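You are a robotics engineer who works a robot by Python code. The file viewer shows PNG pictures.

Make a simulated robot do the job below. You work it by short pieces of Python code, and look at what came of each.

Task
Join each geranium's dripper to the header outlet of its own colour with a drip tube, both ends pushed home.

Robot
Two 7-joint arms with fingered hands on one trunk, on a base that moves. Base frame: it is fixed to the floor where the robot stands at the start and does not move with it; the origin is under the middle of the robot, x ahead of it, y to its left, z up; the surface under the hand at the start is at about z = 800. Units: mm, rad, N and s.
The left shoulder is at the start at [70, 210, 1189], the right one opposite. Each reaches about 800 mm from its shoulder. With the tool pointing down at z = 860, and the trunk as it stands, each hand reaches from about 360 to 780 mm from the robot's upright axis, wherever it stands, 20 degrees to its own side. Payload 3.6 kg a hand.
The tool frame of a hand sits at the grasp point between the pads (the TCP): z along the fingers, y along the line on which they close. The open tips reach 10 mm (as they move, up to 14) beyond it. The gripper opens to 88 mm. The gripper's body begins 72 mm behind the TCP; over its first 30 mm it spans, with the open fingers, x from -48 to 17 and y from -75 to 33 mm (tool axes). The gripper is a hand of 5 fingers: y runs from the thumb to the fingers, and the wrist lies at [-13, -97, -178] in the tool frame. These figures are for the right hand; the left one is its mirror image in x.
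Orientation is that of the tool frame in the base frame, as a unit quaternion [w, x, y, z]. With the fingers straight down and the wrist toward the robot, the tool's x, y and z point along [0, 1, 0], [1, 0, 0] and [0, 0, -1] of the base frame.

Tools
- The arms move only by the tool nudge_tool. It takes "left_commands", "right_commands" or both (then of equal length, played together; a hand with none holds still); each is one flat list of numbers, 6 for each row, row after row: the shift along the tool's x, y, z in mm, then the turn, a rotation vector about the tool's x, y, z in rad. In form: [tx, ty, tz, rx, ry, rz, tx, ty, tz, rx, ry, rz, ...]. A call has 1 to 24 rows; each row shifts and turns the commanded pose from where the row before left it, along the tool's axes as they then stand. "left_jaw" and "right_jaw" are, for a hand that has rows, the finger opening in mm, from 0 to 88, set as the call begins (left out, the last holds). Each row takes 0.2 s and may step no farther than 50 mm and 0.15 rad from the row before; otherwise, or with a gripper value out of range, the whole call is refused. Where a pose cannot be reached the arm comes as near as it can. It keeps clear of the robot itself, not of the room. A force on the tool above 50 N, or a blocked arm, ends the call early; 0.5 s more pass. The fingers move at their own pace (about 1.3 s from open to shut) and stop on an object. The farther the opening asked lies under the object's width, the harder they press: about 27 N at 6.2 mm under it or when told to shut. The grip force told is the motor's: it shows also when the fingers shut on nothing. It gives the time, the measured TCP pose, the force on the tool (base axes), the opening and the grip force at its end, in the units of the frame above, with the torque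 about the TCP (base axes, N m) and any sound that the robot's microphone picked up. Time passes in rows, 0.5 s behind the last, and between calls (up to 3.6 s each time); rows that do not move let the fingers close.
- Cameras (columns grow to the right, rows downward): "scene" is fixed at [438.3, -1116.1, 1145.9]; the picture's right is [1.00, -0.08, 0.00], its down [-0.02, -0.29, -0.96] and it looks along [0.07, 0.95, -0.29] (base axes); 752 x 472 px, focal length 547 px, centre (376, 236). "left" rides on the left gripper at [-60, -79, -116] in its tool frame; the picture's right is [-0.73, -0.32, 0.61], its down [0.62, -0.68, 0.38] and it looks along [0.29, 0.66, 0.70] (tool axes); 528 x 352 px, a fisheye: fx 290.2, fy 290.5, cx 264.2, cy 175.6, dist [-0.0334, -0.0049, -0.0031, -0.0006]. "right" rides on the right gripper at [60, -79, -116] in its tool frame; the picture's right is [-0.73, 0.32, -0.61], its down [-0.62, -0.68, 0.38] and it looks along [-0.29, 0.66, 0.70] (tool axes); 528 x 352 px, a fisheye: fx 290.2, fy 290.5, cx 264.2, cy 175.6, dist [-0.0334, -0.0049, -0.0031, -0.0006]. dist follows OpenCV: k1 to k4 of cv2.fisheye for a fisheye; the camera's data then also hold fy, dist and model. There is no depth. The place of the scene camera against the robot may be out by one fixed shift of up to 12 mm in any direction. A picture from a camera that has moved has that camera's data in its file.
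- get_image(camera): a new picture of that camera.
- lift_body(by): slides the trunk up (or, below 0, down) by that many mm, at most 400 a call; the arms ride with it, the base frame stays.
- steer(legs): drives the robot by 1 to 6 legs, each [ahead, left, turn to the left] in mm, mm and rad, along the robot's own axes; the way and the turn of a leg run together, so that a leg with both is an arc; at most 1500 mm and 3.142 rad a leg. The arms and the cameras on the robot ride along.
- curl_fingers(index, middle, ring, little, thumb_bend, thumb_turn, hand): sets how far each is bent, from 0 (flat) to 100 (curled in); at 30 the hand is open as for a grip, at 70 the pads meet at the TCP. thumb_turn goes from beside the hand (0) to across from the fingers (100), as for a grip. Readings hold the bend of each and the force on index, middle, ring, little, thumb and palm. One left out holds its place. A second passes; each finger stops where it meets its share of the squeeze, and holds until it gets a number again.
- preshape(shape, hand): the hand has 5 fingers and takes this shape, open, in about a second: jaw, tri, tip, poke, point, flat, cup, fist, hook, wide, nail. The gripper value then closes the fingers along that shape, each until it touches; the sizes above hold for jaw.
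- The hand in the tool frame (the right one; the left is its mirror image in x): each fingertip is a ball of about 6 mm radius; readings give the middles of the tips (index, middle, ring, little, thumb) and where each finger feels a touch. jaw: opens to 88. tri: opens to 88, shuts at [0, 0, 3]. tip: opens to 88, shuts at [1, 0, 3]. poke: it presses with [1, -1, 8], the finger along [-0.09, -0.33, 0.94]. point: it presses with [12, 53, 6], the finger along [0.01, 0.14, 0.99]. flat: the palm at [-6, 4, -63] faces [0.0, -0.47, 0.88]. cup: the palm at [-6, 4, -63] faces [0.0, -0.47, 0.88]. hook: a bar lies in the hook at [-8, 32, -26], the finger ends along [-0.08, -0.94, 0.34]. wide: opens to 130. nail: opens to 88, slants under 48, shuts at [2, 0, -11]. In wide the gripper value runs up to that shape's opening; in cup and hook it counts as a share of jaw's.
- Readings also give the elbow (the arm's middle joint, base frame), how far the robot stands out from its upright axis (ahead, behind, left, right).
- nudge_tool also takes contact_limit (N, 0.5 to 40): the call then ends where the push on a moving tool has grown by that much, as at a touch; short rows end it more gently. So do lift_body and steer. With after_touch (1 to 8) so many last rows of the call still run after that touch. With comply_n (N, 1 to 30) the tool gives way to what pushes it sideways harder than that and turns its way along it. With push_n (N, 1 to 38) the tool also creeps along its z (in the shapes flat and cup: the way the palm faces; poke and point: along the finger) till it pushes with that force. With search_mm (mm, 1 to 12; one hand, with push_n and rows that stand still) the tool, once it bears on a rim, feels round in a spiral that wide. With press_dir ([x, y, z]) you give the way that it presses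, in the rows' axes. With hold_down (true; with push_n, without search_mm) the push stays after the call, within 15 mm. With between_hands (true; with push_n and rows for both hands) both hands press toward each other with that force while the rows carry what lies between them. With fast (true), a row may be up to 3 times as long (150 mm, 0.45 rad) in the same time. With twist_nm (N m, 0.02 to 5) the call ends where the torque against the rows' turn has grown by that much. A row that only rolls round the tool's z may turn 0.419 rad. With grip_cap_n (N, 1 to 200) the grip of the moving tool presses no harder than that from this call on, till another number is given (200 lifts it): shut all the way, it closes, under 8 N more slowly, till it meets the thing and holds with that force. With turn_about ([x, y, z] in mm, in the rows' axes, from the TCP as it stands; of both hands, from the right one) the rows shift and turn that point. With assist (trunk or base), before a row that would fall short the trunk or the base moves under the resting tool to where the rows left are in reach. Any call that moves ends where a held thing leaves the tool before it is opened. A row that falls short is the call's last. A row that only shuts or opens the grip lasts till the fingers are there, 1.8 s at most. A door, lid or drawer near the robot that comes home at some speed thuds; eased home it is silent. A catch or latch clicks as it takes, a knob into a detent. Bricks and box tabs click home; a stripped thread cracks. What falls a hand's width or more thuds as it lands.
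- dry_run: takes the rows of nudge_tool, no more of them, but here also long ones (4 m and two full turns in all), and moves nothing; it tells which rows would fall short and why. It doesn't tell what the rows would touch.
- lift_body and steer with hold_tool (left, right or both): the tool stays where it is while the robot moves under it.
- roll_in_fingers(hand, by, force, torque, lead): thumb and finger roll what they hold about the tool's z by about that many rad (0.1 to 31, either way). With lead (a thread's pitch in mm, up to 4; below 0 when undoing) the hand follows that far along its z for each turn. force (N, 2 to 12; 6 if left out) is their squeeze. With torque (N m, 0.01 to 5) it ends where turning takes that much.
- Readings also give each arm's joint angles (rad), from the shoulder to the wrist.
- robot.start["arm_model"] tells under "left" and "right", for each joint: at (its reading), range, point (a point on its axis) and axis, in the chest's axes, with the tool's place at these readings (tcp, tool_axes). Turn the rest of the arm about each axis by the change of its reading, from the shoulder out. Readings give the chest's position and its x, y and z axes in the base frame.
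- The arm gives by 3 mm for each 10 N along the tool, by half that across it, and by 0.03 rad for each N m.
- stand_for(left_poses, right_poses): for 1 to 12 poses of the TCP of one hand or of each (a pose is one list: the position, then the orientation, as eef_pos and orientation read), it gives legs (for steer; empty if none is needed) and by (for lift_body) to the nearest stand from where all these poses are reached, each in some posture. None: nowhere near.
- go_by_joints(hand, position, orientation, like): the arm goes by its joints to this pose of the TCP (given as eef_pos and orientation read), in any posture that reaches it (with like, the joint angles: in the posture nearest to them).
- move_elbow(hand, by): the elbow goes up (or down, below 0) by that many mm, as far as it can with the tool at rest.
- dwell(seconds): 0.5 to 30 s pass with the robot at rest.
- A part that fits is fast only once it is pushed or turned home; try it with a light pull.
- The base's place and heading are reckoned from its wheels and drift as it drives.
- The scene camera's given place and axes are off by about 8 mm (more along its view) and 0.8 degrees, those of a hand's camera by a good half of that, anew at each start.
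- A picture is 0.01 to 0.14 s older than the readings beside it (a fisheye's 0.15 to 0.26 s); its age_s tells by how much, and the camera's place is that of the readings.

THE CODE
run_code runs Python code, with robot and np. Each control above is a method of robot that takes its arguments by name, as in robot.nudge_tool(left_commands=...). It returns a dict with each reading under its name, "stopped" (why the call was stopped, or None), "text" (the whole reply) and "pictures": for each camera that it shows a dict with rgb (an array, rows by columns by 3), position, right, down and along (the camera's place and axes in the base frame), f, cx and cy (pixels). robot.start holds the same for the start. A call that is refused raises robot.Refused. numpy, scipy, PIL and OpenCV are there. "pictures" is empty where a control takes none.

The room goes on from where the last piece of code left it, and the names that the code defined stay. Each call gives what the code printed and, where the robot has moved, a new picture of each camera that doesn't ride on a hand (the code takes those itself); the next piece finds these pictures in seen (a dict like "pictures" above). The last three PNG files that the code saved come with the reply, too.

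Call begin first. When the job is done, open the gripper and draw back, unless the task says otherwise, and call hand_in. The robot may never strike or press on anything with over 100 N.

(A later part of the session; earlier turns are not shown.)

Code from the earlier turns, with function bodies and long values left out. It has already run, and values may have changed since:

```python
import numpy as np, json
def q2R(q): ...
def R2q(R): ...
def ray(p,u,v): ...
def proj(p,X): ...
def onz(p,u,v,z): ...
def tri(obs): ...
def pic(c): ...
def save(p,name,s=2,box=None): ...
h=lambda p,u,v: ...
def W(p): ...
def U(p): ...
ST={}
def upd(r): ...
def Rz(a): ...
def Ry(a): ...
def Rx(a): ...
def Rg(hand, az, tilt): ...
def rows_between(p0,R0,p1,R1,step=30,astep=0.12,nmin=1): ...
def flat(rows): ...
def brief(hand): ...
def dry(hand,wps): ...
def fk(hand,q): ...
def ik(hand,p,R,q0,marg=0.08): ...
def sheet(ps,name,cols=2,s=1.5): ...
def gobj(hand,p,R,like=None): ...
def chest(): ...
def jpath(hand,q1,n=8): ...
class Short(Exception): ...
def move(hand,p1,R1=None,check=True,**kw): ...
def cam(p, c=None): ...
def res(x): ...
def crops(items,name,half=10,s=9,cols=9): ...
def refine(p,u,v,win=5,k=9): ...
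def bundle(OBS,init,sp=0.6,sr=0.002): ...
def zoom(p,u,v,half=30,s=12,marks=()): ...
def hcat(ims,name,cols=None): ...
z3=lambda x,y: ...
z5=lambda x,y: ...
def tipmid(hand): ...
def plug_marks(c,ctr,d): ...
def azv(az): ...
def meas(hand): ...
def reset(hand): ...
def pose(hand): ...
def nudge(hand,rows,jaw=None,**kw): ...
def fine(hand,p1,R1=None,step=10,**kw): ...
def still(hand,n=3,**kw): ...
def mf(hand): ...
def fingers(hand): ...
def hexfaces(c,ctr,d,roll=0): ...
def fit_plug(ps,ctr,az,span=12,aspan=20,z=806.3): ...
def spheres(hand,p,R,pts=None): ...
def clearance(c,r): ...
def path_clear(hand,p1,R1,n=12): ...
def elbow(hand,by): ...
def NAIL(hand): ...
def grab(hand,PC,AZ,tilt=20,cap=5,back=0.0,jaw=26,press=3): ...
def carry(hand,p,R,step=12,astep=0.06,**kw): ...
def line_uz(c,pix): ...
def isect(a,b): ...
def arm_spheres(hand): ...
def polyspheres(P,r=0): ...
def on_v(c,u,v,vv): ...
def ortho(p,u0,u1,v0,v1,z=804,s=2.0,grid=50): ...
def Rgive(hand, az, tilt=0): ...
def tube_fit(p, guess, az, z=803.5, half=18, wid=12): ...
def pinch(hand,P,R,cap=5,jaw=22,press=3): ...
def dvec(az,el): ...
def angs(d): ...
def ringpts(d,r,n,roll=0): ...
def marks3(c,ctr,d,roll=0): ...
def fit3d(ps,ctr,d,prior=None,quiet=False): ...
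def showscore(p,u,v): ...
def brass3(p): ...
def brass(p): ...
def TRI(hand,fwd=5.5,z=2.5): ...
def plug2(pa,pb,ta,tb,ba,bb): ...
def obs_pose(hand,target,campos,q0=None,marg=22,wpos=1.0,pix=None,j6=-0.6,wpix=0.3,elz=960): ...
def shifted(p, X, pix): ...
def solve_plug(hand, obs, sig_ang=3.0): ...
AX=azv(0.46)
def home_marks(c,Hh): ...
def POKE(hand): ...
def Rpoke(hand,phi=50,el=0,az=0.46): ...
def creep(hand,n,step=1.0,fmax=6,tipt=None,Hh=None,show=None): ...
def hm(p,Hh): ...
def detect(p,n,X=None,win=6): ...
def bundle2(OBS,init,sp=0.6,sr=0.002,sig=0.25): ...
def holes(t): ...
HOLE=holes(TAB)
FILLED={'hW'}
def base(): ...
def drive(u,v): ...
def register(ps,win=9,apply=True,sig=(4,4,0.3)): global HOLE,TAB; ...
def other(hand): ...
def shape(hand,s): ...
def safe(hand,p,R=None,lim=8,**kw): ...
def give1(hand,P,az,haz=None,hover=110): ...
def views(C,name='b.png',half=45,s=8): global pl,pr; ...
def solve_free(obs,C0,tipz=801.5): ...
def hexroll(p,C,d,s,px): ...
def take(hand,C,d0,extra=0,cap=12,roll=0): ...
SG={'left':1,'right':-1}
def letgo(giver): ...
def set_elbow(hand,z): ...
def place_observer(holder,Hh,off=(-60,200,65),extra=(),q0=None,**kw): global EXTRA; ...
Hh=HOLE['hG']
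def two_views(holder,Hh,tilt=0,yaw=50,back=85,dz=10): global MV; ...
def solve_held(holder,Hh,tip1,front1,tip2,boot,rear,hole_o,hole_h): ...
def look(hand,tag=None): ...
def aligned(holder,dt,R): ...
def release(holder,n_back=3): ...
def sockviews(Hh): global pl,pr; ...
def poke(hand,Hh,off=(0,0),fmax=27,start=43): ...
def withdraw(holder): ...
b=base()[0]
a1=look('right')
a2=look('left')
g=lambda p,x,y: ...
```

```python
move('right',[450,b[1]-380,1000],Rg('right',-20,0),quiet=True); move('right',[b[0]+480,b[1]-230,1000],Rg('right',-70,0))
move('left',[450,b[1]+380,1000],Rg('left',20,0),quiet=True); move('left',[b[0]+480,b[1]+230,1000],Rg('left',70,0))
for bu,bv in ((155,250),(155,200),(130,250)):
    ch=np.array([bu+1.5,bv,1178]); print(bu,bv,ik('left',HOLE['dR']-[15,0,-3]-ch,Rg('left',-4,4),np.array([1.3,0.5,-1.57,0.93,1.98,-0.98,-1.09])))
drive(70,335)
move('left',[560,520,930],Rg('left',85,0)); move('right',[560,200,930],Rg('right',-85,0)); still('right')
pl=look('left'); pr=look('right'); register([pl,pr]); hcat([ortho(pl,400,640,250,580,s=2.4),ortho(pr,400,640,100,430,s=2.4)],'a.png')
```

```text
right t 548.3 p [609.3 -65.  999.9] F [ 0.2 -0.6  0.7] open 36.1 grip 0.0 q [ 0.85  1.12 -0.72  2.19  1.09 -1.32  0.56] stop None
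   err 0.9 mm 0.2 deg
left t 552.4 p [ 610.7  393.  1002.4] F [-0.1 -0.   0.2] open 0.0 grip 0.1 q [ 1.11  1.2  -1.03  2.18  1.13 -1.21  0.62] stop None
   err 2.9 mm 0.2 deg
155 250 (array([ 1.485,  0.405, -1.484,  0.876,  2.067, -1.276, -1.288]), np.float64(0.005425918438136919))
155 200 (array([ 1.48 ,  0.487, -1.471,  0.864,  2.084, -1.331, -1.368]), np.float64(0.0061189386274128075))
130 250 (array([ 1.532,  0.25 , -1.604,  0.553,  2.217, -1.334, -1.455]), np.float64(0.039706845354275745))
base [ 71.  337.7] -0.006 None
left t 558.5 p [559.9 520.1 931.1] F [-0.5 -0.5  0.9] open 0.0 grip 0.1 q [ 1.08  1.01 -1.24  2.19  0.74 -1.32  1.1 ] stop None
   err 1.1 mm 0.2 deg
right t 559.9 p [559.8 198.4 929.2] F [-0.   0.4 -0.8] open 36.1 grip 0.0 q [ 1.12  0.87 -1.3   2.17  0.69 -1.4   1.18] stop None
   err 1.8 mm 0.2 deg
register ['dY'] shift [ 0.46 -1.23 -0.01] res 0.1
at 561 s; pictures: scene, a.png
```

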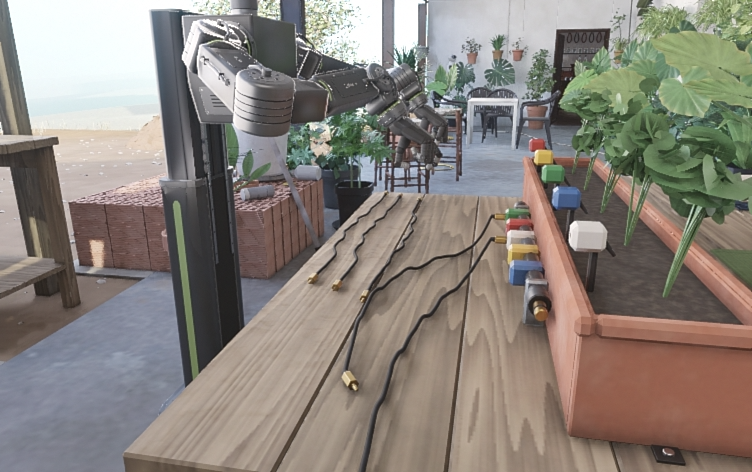

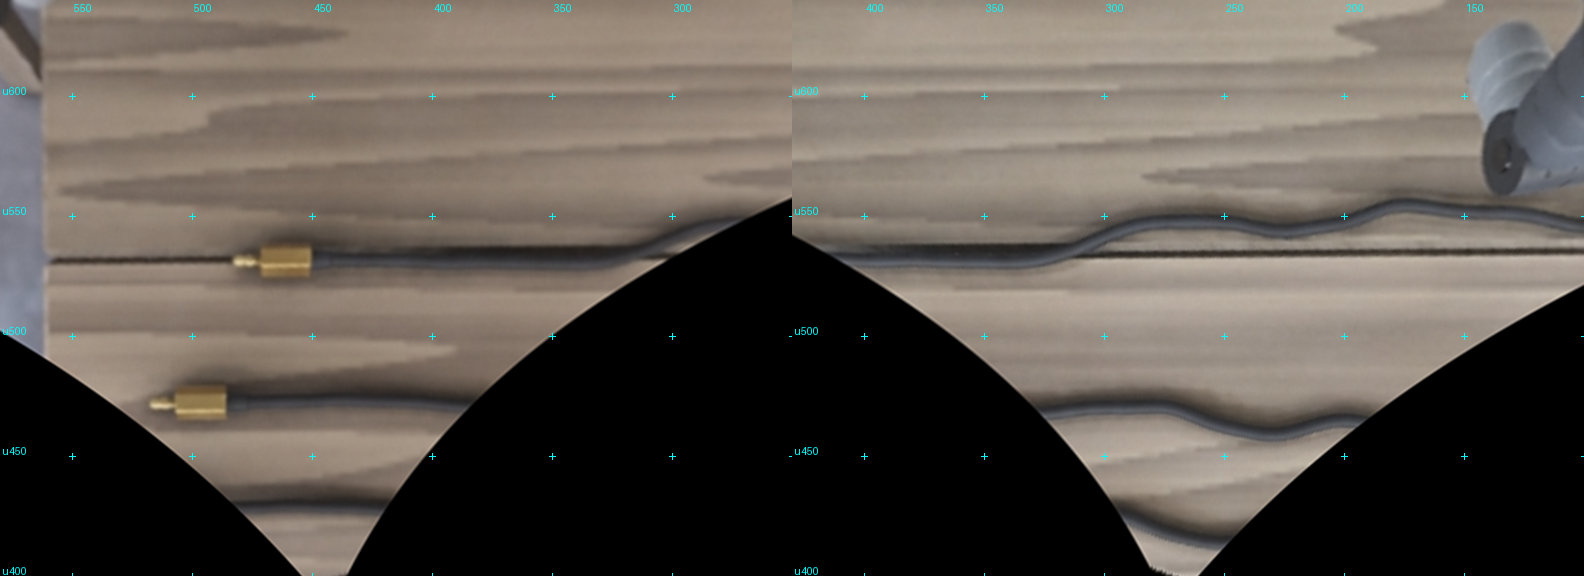

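```python
def present(giver,P,az,z=831,back=16):
    # az: heading in which the plug points
    d=azv(az); P=np.array([P[0],P[1],z]); R=Rgive(giver,az,10)
    carry(giver,P+back*d+[0,0,2],R,step=5,quiet=True); fine(giver,P,step=3)
    rec=other(giver); C=P+112*d; C[2]=815
    R=Rg(rec,az,-35); safe(rec,C-R@TRI(rec)-60*R[:,2],R,jaw=28); upd(robot.dwell(seconds=3)); views(C); return C
move('left',[560,620,930]); shape('left','tri')
Q,a=give1('right',[531,346],90,haz=88)
C=present('right',[560,325],88)
```

```text
left t 562.5 p [559.  618.8 929.5] F [ 0.9 -0.2  1.5] open 0.0 grip 0.0 q [ 1.02  1.29 -1.2   2.15  0.87 -1.06  0.88] stop None
   err 1.6 mm 0.1 deg
tube [534.5 356.  803.5] az 89.1 rms 0.07
touch [-0.2 -0.3 -1.5] True
shut [ 0.1  0.2 -1. ] None [0.41 0.03 3.21]
  tips [3.4, 4.1, -9.5] [1.3, -10.5, -10.7] ff [2.1, 0.0, 0.1, 0.0, 0.1, 0.0] open 0.1 grip 5.1
   [[6.1, 0.8, -3.8], None, None, None, None]
right t 578.1 p [535.6 344.2 819.6] F [ 0.   0.3 -0.6] open 0.1 grip 5.3 q [ 1.52  0.21 -2.14  1.86  0.65 -1.25  2.06] stop None
  tips [2.2, 3.9, -8.8] [1.3, -10.5, -10.7] ff [0.1, 0.1, 0.0, 0.1, 0.0, 0.0] open 0.1 grip 4.9
left t 583.2 p [563.4 468.7 870.7] F [-0.1 -0.4 -0.3] open 26.1 grip 0.0 q [ 0.78  1.05 -1.2   2.01  0.77 -0.61  1.29] stop None
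   err 2.1 mm 0.1 deg
at 586 s; pictures: scene, a.png, b.png
```

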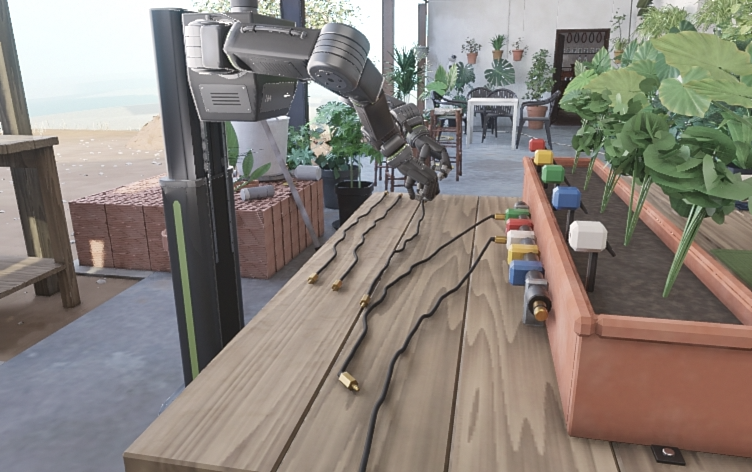

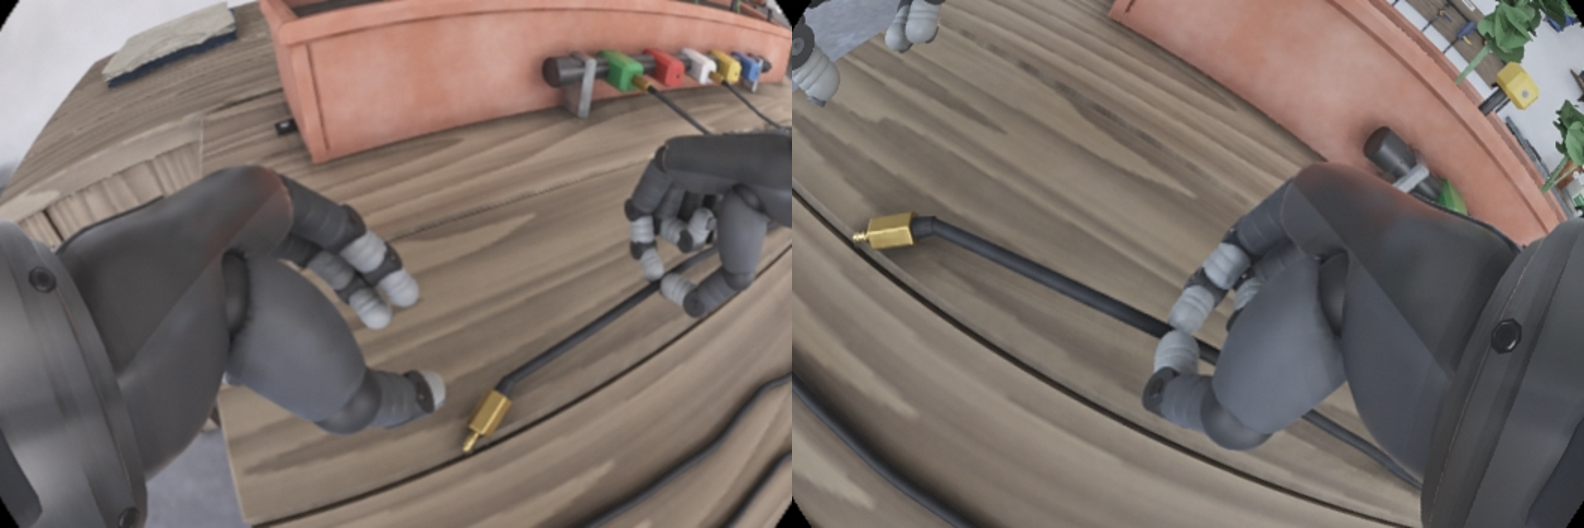

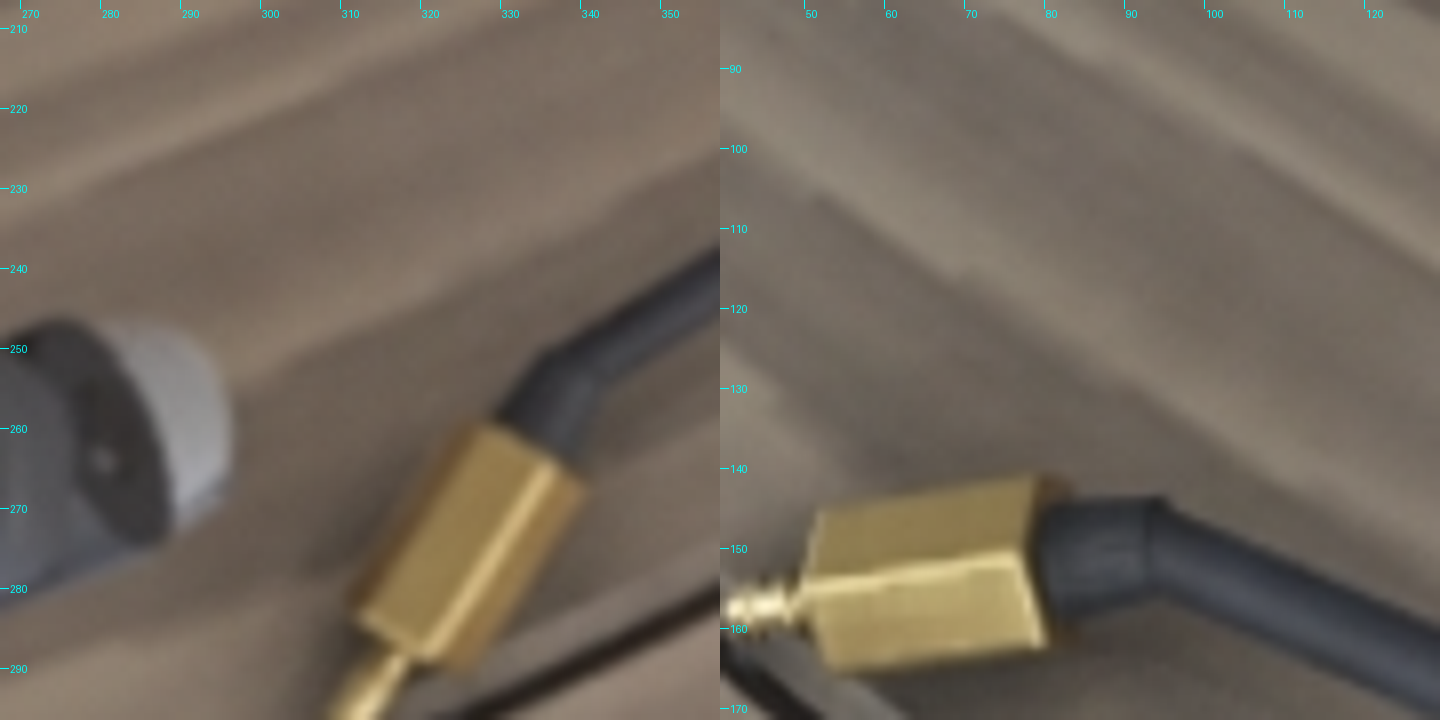

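```python
C,d0=solve_free([(pl,21,(311,300)),(pl,-18.5,(338.5,253)),(pr,-18.5,(94,150.5)),(pr,21,(40,157.5))],C)
fine('right',pose('right')[0]+[-8,-20,6],step=2); upd(robot.dwell(seconds=3)); C=C+[-4,-20,4]; views(C)
```

```text
C [545.5 435.5 809.7] az/el [122.3 -19.5] res [-1.2  0.4  0.5 -0.   0.6 -0.3 -0.   0.8  0.8]
at 592 s; pictures: scene, a.png, b.png
```

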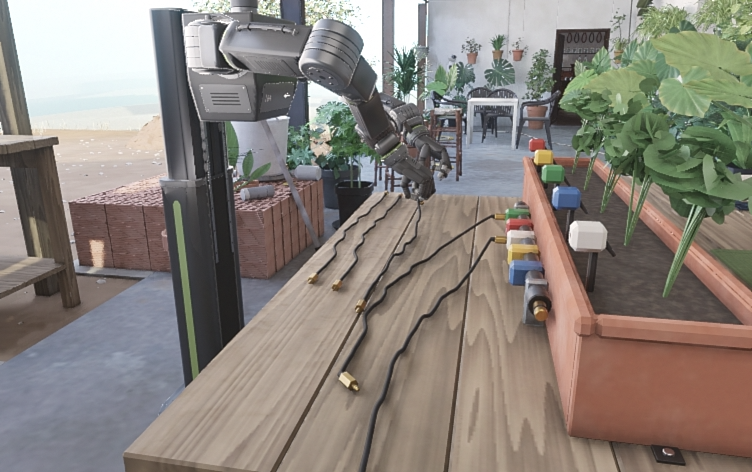

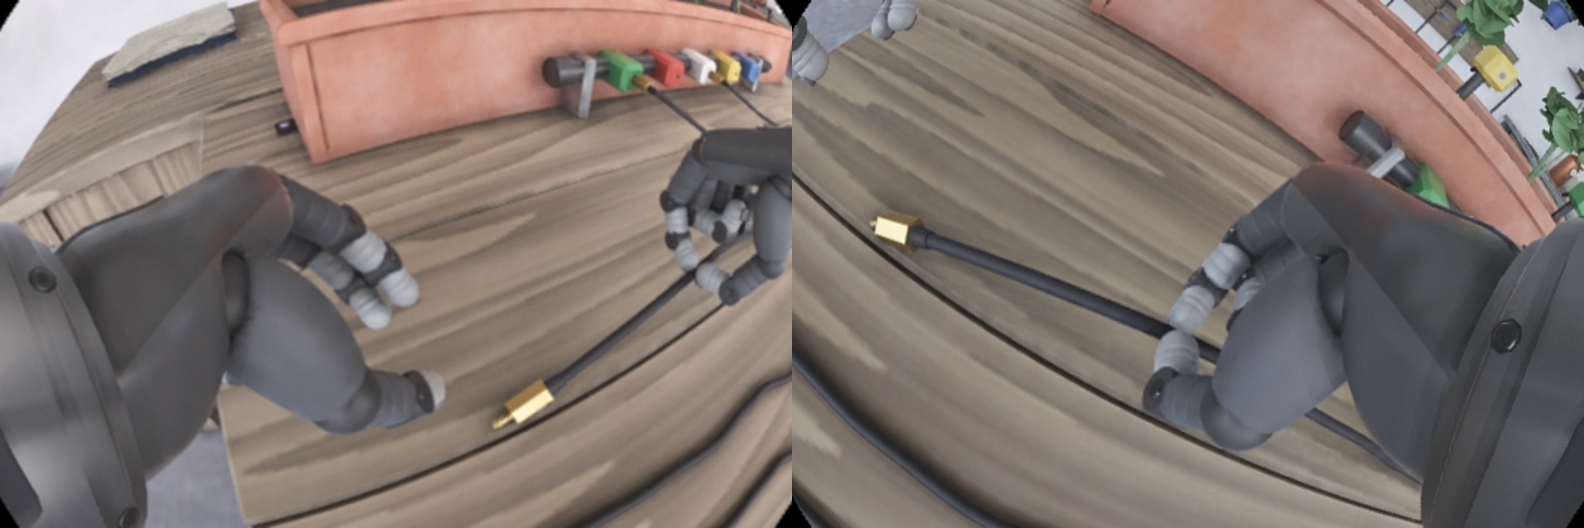

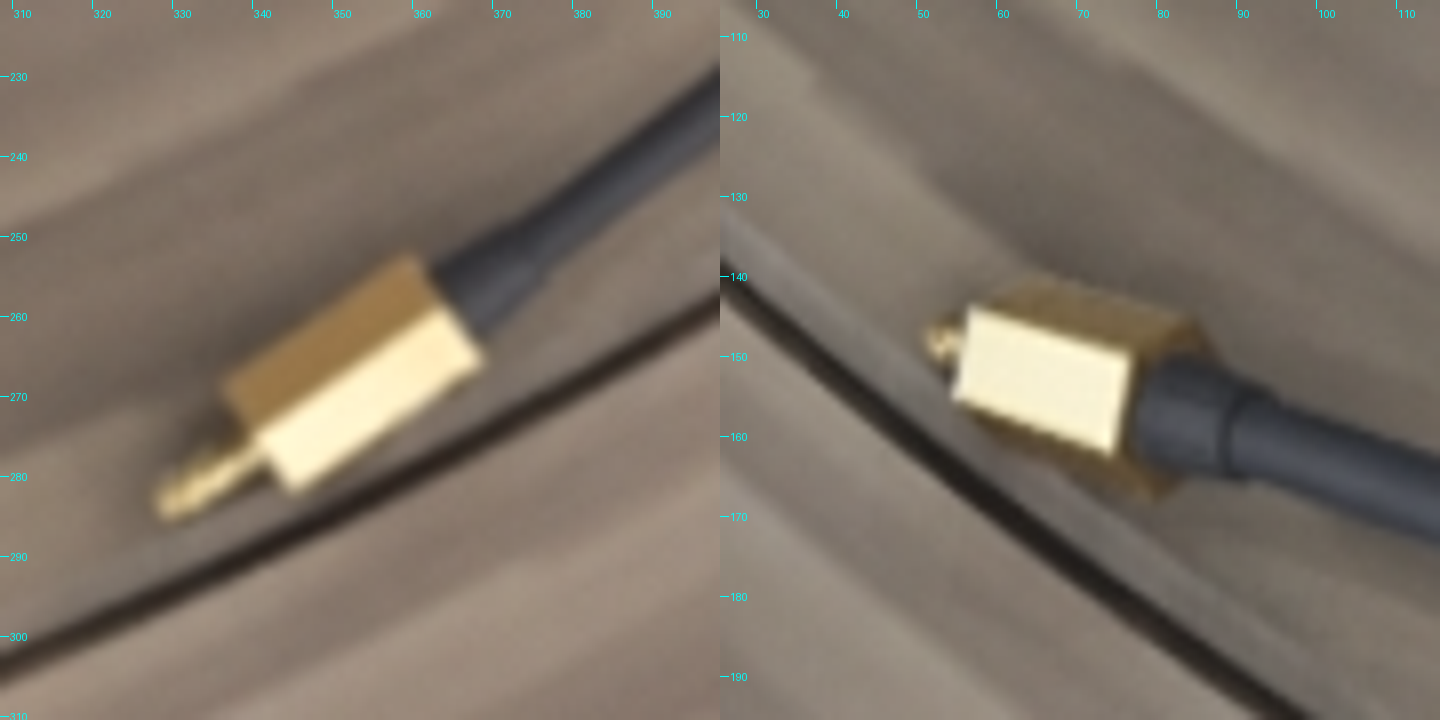

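```python
C,d0=solve_free([(pl,21,(328,284)),(pl,-18.5,(374.5,251.5)),(pl,-10,(364,259)),(pr,-18.5,(91,159.5)),(pr,-10,(80,156.5)),(pr,21,(52,148))],C)
take('left',C,d0,extra=4)
views(C+[0,0,8])
```

```text
C [541.4 415.7 811.7] az/el [ 91.8 -27.8] res [ 0.7  0.1 -0.5  1.   0.3  0.6 -0.3 -0.4  1.2 -0.2  0.1 -0.3  0.3]
left t 595.6 p [541.6 411.7 816.8] F [-0.3  0.2 -0.2] open 26.6 grip 0.1 q [ 0.67  0.79 -1.23  2.03  0.34 -0.99  1.49] stop None
  tips [-7.1, 8.4, 3.2] [0.0, -9.8, 1.6] ff [5.8, 5.5, 0.1, 0.0, 11.0, 0.0] open 6.5 grip 11.6
[6.9, 8.6, 2.8] [[-5.8, 5.5, 4.1], [6.8, 4.7, 2.7], None, None, [-0.5, -6.1, 2.2]]
  tips [-7.1, 8.4, 3.2] [0.0, -9.8, 1.6] ff [5.7, 5.7, 0.0, 0.0, 11.2, 0.0] open 6.5 grip 11.4
[[-5.9, 4.0, 4.6], [7.1, 6.1, 3.3], None, None, [0.5, -6.2, 1.7]]
at 600 s; pictures: scene, a.png, b.png
```

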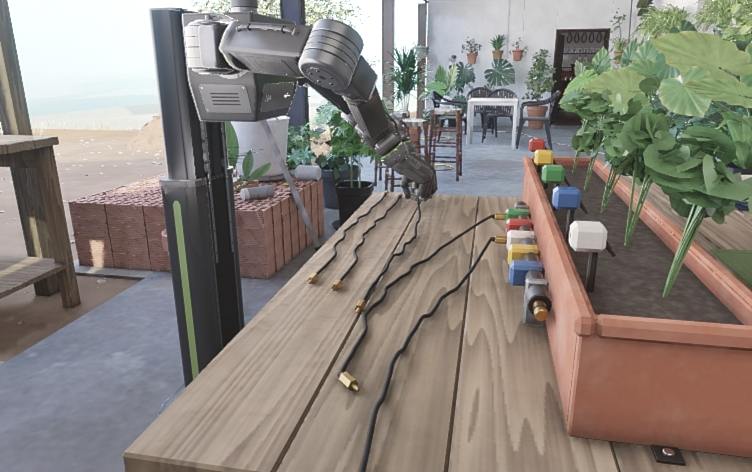

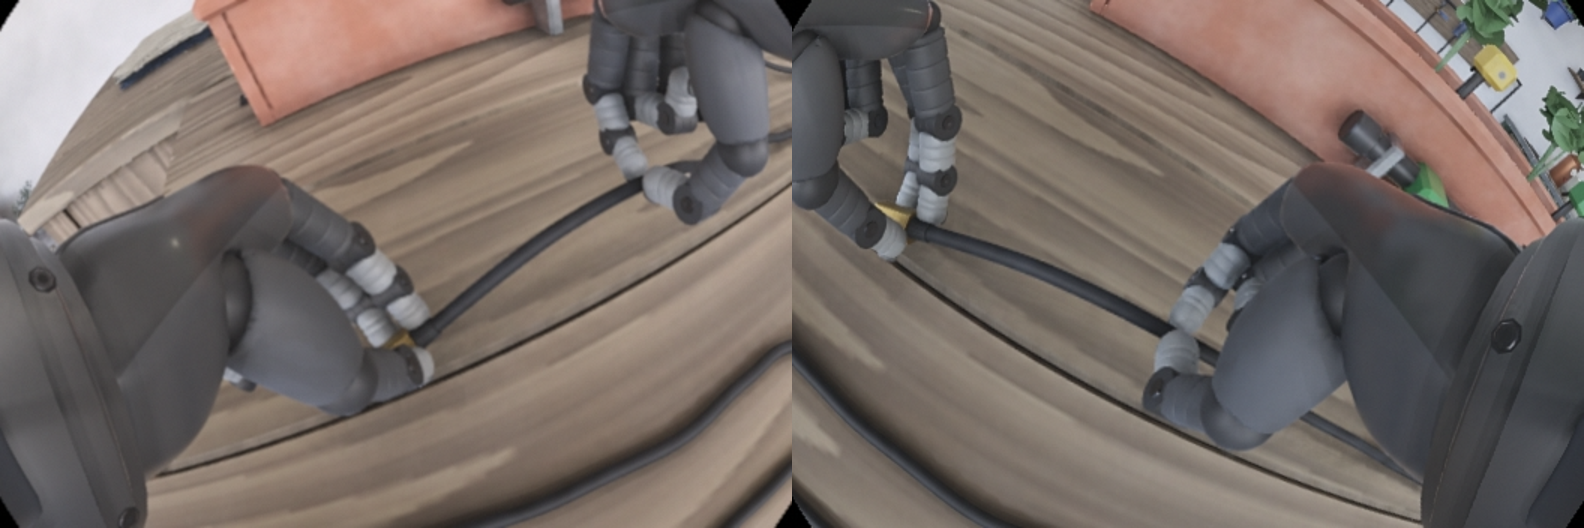

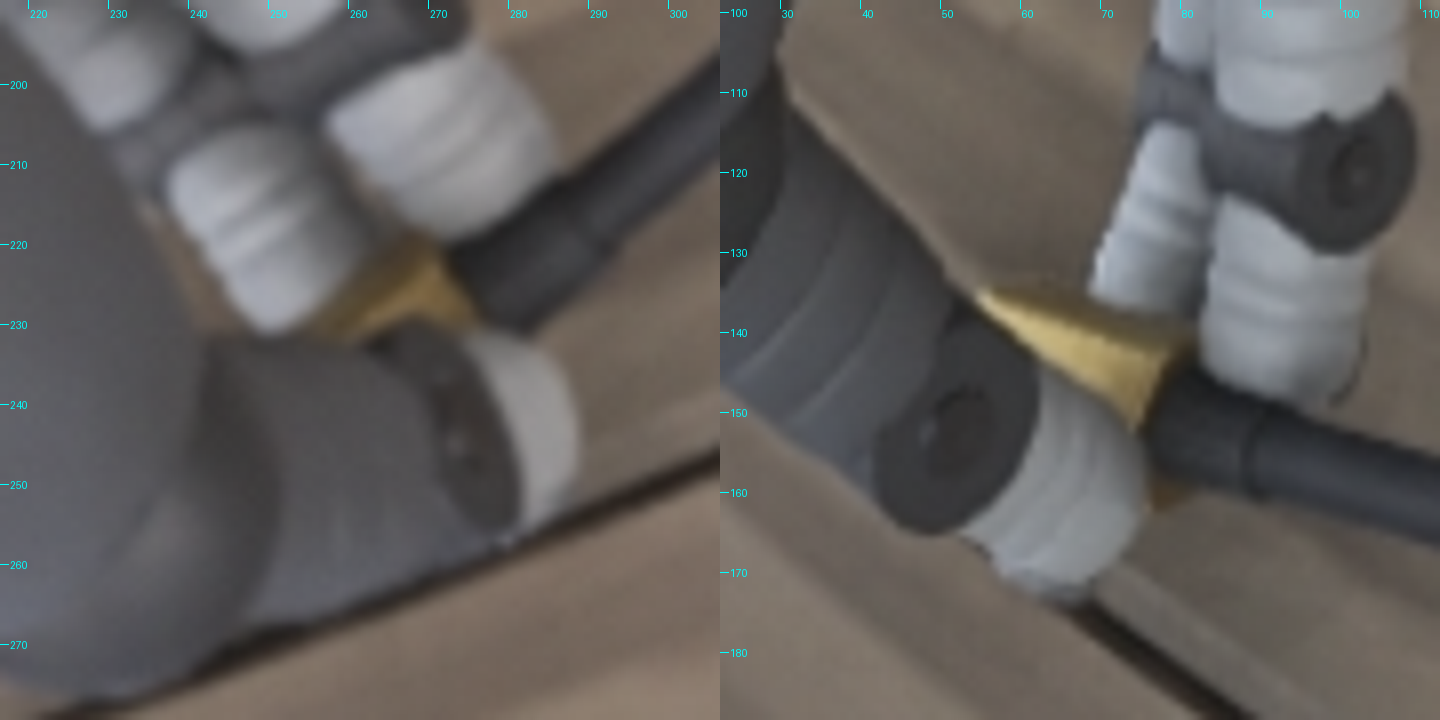

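```python
def lift(z):
    r=upd(robot.lift_body(by=float(z-chest()[2]))); upd(robot.dwell(seconds=0.6)); reset('left'); reset('right'); print('chest',chest().round(),r['stopped'])
letgo('right'); move('right',[560,100,960],Rg('right',-45,10)); set_elbow('right',1070)
carry('left',[560,440,880],Rg('left',50,-5)); carry('left',[590,440,915],Rg('left',10,0))
lift(1240)
drive(110,270); drive(156,270); fingers('left')
pl=look('left'); pr=look('right'); register([pl,pr]); sheet([pl,pr],'a.png',2,1.5); brief('left')
```

```text
right t 606.7 p [562.5 100.4 960.2] F [-0.   0.4 -0.5] open 34.9 grip 0.0 q [ 1.96  1.19 -2.17  2.1   1.28 -0.68  0.2 ] stop None
   err 2.5 mm 0.4 deg
elbow [ 257. -135. 1071.] [ 0.68  1.09 -0.64  2.1   1.14 -1.18 -0.04] None
left t 612.7 p [559.8 441.  879.1] F [ 0.6 -0.2  0.5] open 6.1 grip 11.9 q [ 1.1   0.89 -1.4   1.97  1.03 -0.87  0.47] stop None
   err 1.4 mm 0.4 deg
  tips [-7.1, 5.4, 1.7] [-0.6, -8.2, 2.4] ff [4.5, 7.0, 0.0, 0.0, 9.9, 0.0] open 6.1 grip 11.9
left t 615.7 p [589.9 439.5 915.3] F [ 0.4 -0.1 -0.1] open 6.1 grip 11.8 q [ 1.23  0.77 -1.36  1.65  1.69 -1.01 -0.64] stop None
   err 0.6 mm 0.3 deg
  tips [-6.7, 5.1, 2.1] [-0.1, -8.9, 2.1] ff [4.2, 8.8, 0.0, 0.1, 10.9, 0.0] open 6.1 grip 11.8
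chest [  75.  337. 1240.] None
base [110.6 269. ] 0.001 None
base [142.3 269.5] 0.000 stopped in leg 1: the robot was blocked (the scanner: something stands in the base's way); the commanded pose is now the measured one
  tips [-6.7, 5.1, 2.1] [1.1, -7.4, 2.1] ff [3.0, 8.7, 0.1, 0.0, 10.3, 0.0] open 5.8 grip 11.9
register ['hR', 'hY', 'dY'] shift [-1.97  1.47 -0.14] res 0.3
left t 623.9 p [660.1 373.4 976.1] F [0.2 0.6 0.4] open 5.8 grip 11.9 q [ 1.24  0.77 -1.37  1.65  1.7  -1.01 -0.64] stop None
at 624 s; pictures: scene, a.png
```

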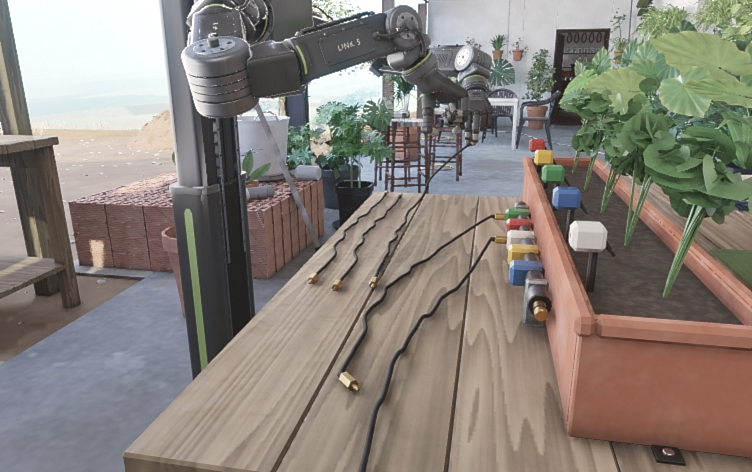

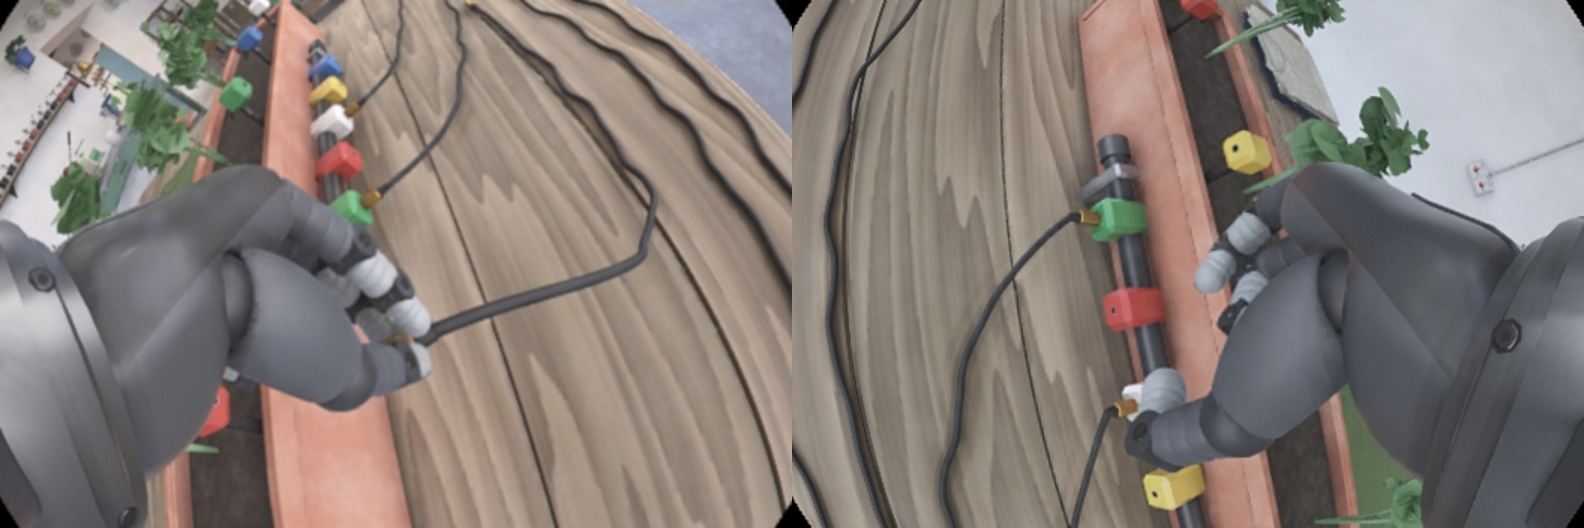

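```python
print(ST['left_fingertips'],ST.get('left_touch'),ST['left_finger forces'])
P,R=pose('left'); C=P+R@TRI('left'); d=R[:,0]
hcat([zoom(pl,*proj(cam(pl),C-10*d),half=30,s=12,marks=[proj(cam(pl),C-10*d),proj(cam(pl),C-18.5*d)])],'b.png')
Hh=HOLE['dR']
print(ik('left',Hh-[15,0,-3]-chest(),Rg('left',0,4),np.array(ST['left_joint angles'])))
```

```text
[[-6.7, 5.1, 2.1], [7.7, 9.8, 2.5], [21.7, -4.2, -54.9], [30.9, -5.3, -58.5], [1.1, -7.4, 2.1]] [[-3.1, 4.2, 3.2], [7.1, 7.1, 3.3], None, None, [1.8, -3.9, 1.9]] [3.0, 8.7, 0.1, 0.0, 10.3, 0.0]
(array([ 1.31 ,  0.306, -1.28 ,  0.768,  1.836, -1.236, -1.275]), np.float64(0.026032336442147797))
at 624 s; pictures: b.png
```

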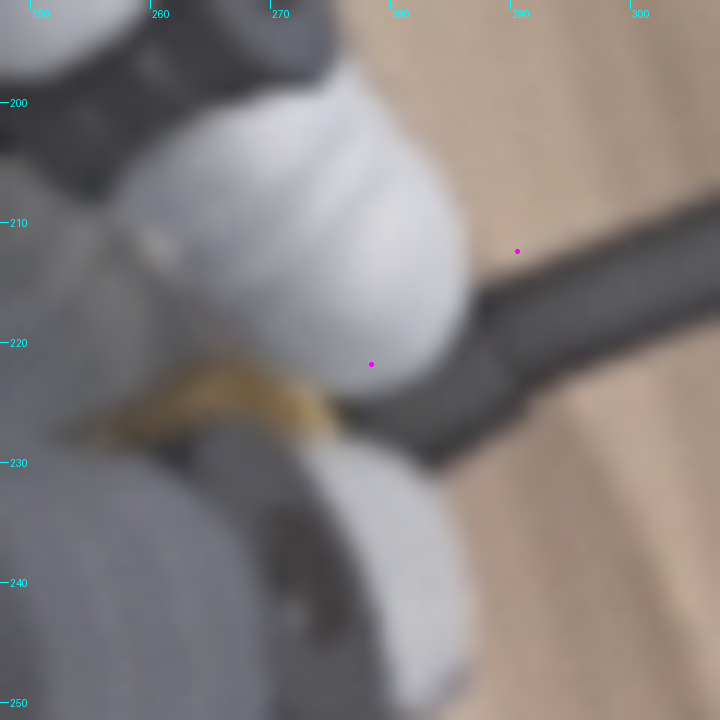

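```python
carry('left',[640,410,930],Rg('left',50,0)); lift(1180); carry('left',[620,430,850],Rg('left',75,0)); carry('left',[620,405,820],Rg('left',75,0),step=6)
still('left',6,jaw=36); fine('left',pose('left')[0]+[0,0,40]); move('left',[620,480,930],Rg('left',70,0)); still('left')
pl=look('left'); ortho(pl,460,720,130,480,s=3).save('a.png')
```

```text
left t 626.7 p [640.3 410.8 929.3] F [ 0.1 -0.4 -0.3] open 5.9 grip 12.2 q [ 1.11  0.95 -1.43  1.96  0.99 -0.84  0.41] stop None
   err 1.1 mm 0.3 deg
  tips [-6.7, 5.1, 2.1] [1.1, -7.4, 2.1] ff [2.9, 10.1, 0.0, 0.1, 11.1, 0.0] open 5.9 grip 12.2
chest [ 145.  270. 1181.] None
left t 630.8 p [620.5 428.6 848.8] F [0.  0.  0.4] open 5.9 grip 12.3 q [ 0.94  0.96 -1.36  2.09  0.56 -1.08  1.02] stop None
   err 1.9 mm 0.3 deg
  tips [-6.7, 5.1, 2.1] [-1.5, -8.2, 1.9] ff [3.6, 8.8, 0.1, 0.1, 9.6, 0.0] open 5.9 grip 12.3
left t 632.7 p [619.9 404.6 819.8] F [ 0.4 -0.1  0.1] open 5.9 grip 11.9 q [ 0.92  0.87 -1.41  2.03  0.48 -1.08  1.08] stop None
   err 0.5 mm 0.1 deg
  tips [-6.7, 5.1, 2.1] [-0.8, -8.5, 2.7] ff [3.7, 9.0, 0.0, 0.0, 10.0, 0.1] open 5.9 grip 11.9
left t 637.6 p [619.7 479.8 929.5] F [ 0.4 -0.9  0.2] open 34.9 grip 0.0 q [ 1.09  1.17 -1.27  2.17  0.91 -1.05  0.75] stop None
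   err 0.6 mm 0.1 deg
at 638 s; pictures: scene, a.png
```

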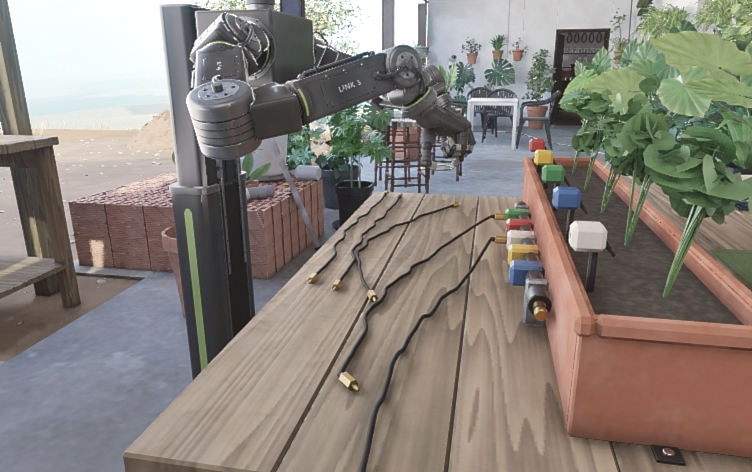

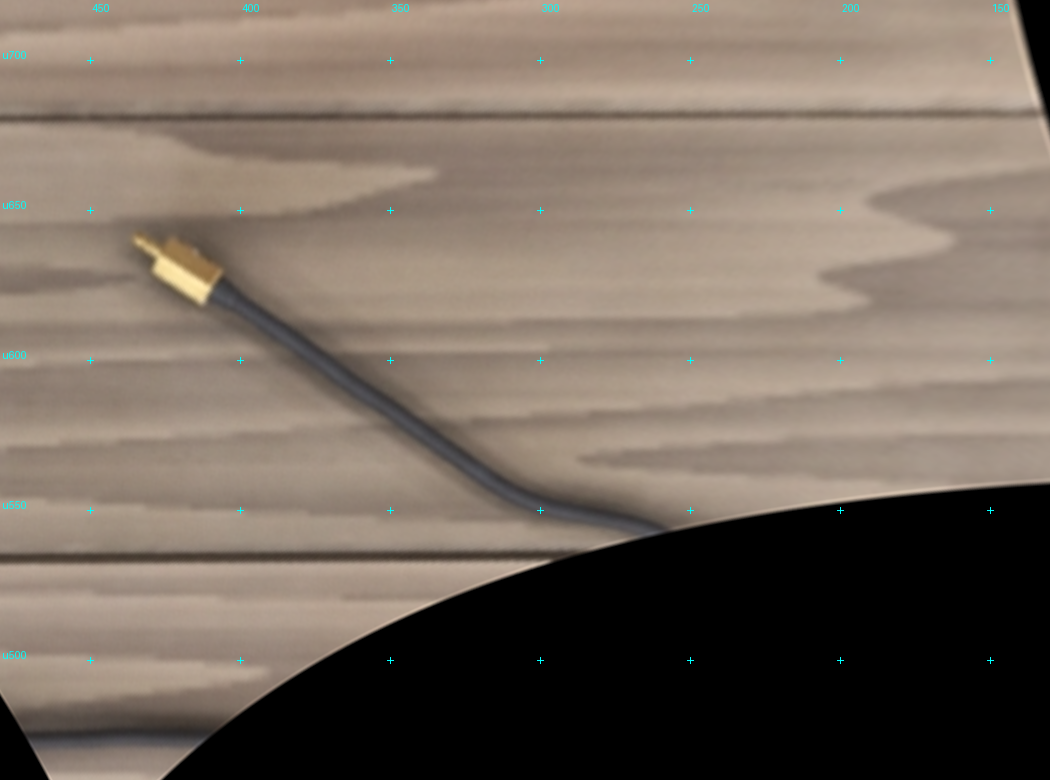

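```python
def TRI(hand,fwd=2.0,z=1.5): return np.array([fwd if hand=='left' else -fwd,0,z])
move('left',[620,520,950],Rg('left',80,0),quiet=True)
drive(70,270); drive(70,370)
Q,a=give1('right',[566,323],54,haz=68)
C=present('right',[590,305],80,z=836,back=25)
```

```text
base [ 70.6 266.2] -0.006 None
base [ 68.1 376.2] 0.006 None
tube [570.3 332.2 803.5] az 54.5 rms 0.06
touch [-1.  -0.5 -0.1] True
shut [ 0.2  0.2 -2.2] None [-0.26 -0.22  2.74]
  tips [4.4, 3.3, -10.3] [2.5, -9.1, -12.1] ff [3.3, 0.0, 0.0, 0.0, 0.0, 0.1] open 1.6 grip 5.2
   [[5.8, 5.5, -5.0], None, None, None, None]
right t 659.8 p [563.5 321.9 818.3] F [-0.1 -1.1 -0.9] open 0.8 grip 4.2 q [ 1.63  0.24 -2.25  1.82  0.84 -1.27  2.28] stop None
  tips [4.4, 3.3, -10.3] [2.5, -9.1, -12.1] ff [0.1, 0.1, 0.1, 0.1, 0.0, 0.0] open 0.7 grip 5.2
left t 666.5 p [616.4 447.8 865.3] F [-1.1 -0.1  0.4] open 28.4 grip 0.0 q [ 0.93  0.77 -1.26  1.71  1.03 -0.63  0.96] stop None
   err 1.7 mm 0.3 deg
at 670 s; pictures: scene, a.png, b.png
```

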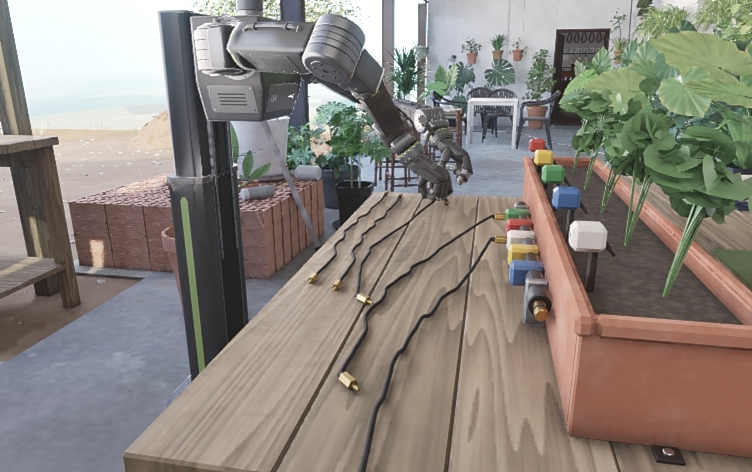

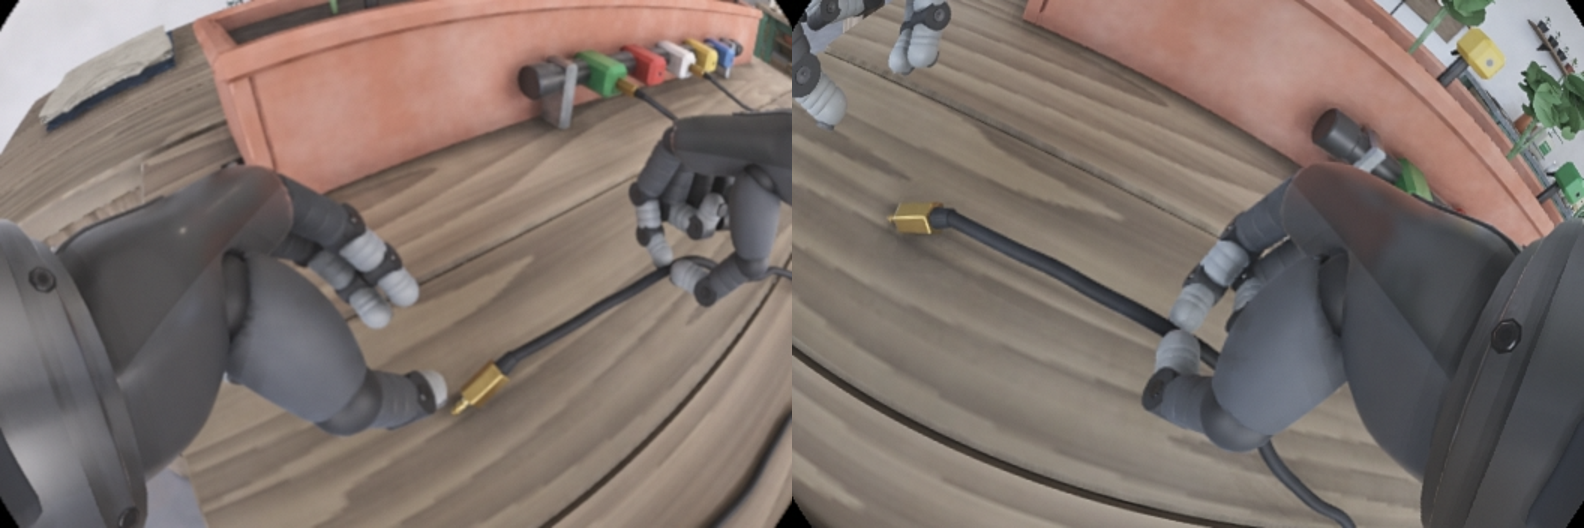

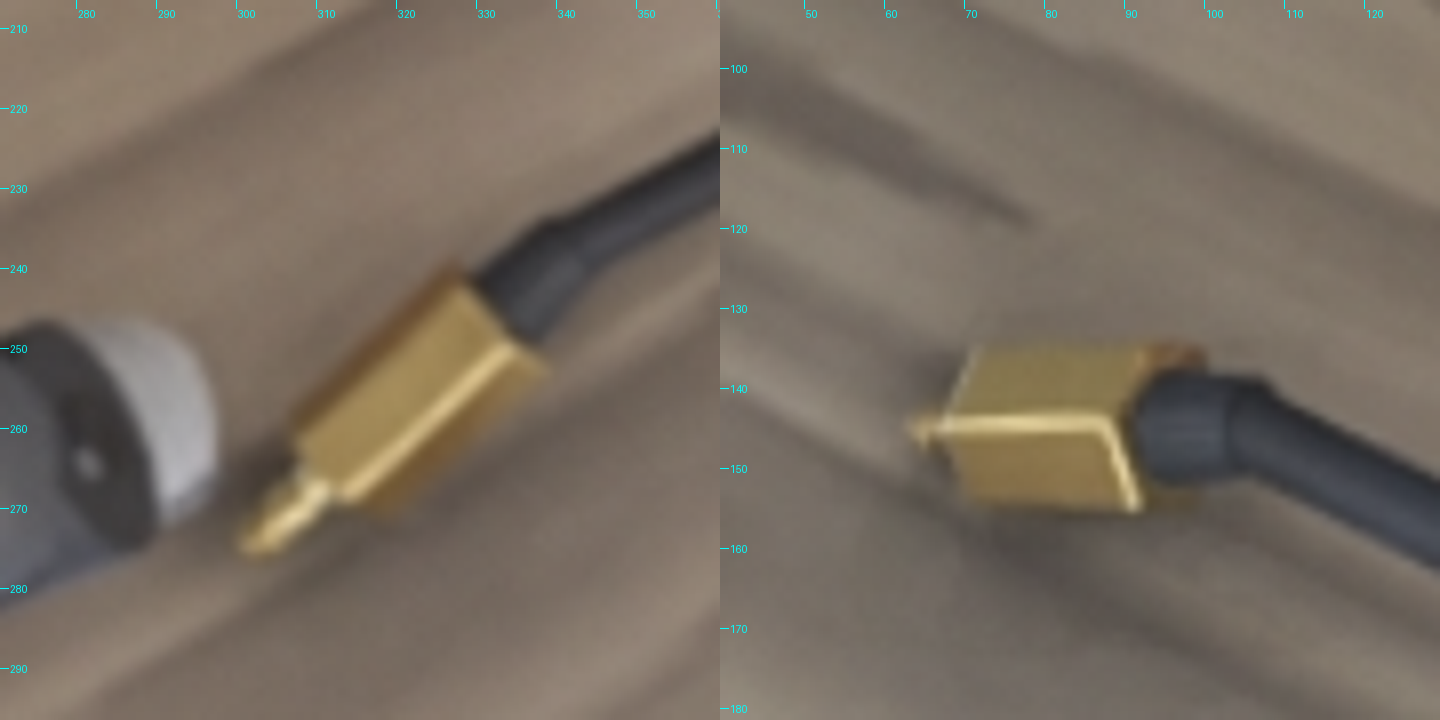

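```python
C,d0=solve_free([(pl,21,(301,275)),(pl,-18.5,(341.5,237)),(pl,-10,(331.5,246.5)),(pr,-18.5,(105.5,145)),(pr,-10,(95,145)),(pr,21,(63,145))],C)
rs=[hexroll(pl,C,d0,-10,(334,250)),hexroll(pr,C,d0,-10,(87.5,144.3))]; print(rs)
def pickroll(hand,rs):
    m=np.degrees(np.angle(np.mean([np.exp(1j*np.radians(6*r[0])) for r in rs])))/6
    rho=(m-30)%60
    s=SG[hand]; cands=[rho,rho-60]; lo,hi=((-25,12) if s==1 else (-12,25))
    best=min(cands,key=lambda x:abs(x-np.clip(x,lo,hi))); print('corner at %.0f, roll %.0f'%(m,best)); return float(np.clip(best,lo,hi))
rho=pickroll('left',rs)
take('left',C,d0,extra=4,roll=rho)
views(C+[0,0,8])
```

```text
C [605.  413.2 813.5] az/el [ 91.8 -33.9] res [-0.3  0.6 -0.3  0.8  0.8 -0.2  0.1 -0.3  0.3 -0.3  0.4 -0.1  0.2]
[(np.float64(50.0), np.float64(0.4)), (np.float64(48.0), np.float64(0.1))]
corner at -11, roll 19
left t 673.2 p [605.8 412.2 816.1] F [ 0.8 -0.6  0.8] open 28.4 grip 0.0 q [ 0.92  0.6  -1.3   1.61  0.89 -0.81  1.15] stop None
  tips [-6.4, 9.2, 2.9] [0.3, -11.4, 1.6] ff [5.3, 5.6, 0.1, 0.1, 10.9, 0.0] open 7.1 grip 12.3
[8.0, 7.8, 2.6] [[-6.0, 5.5, 3.3], [7.3, 3.8, 3.3], None, None, [-0.3, -7.2, 2.8]]
  tips [-6.4, 9.2, 2.9] [0.3, -11.4, 1.6] ff [5.3, 5.6, 0.0, 0.0, 10.9, 0.1] open 7.1 grip 12.4
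[[-5.5, 4.6, 2.8], [7.1, 3.9, 1.9], None, None, [0.4, -7.1, 2.4]]
at 678 s; pictures: scene, a.png, b.png
```

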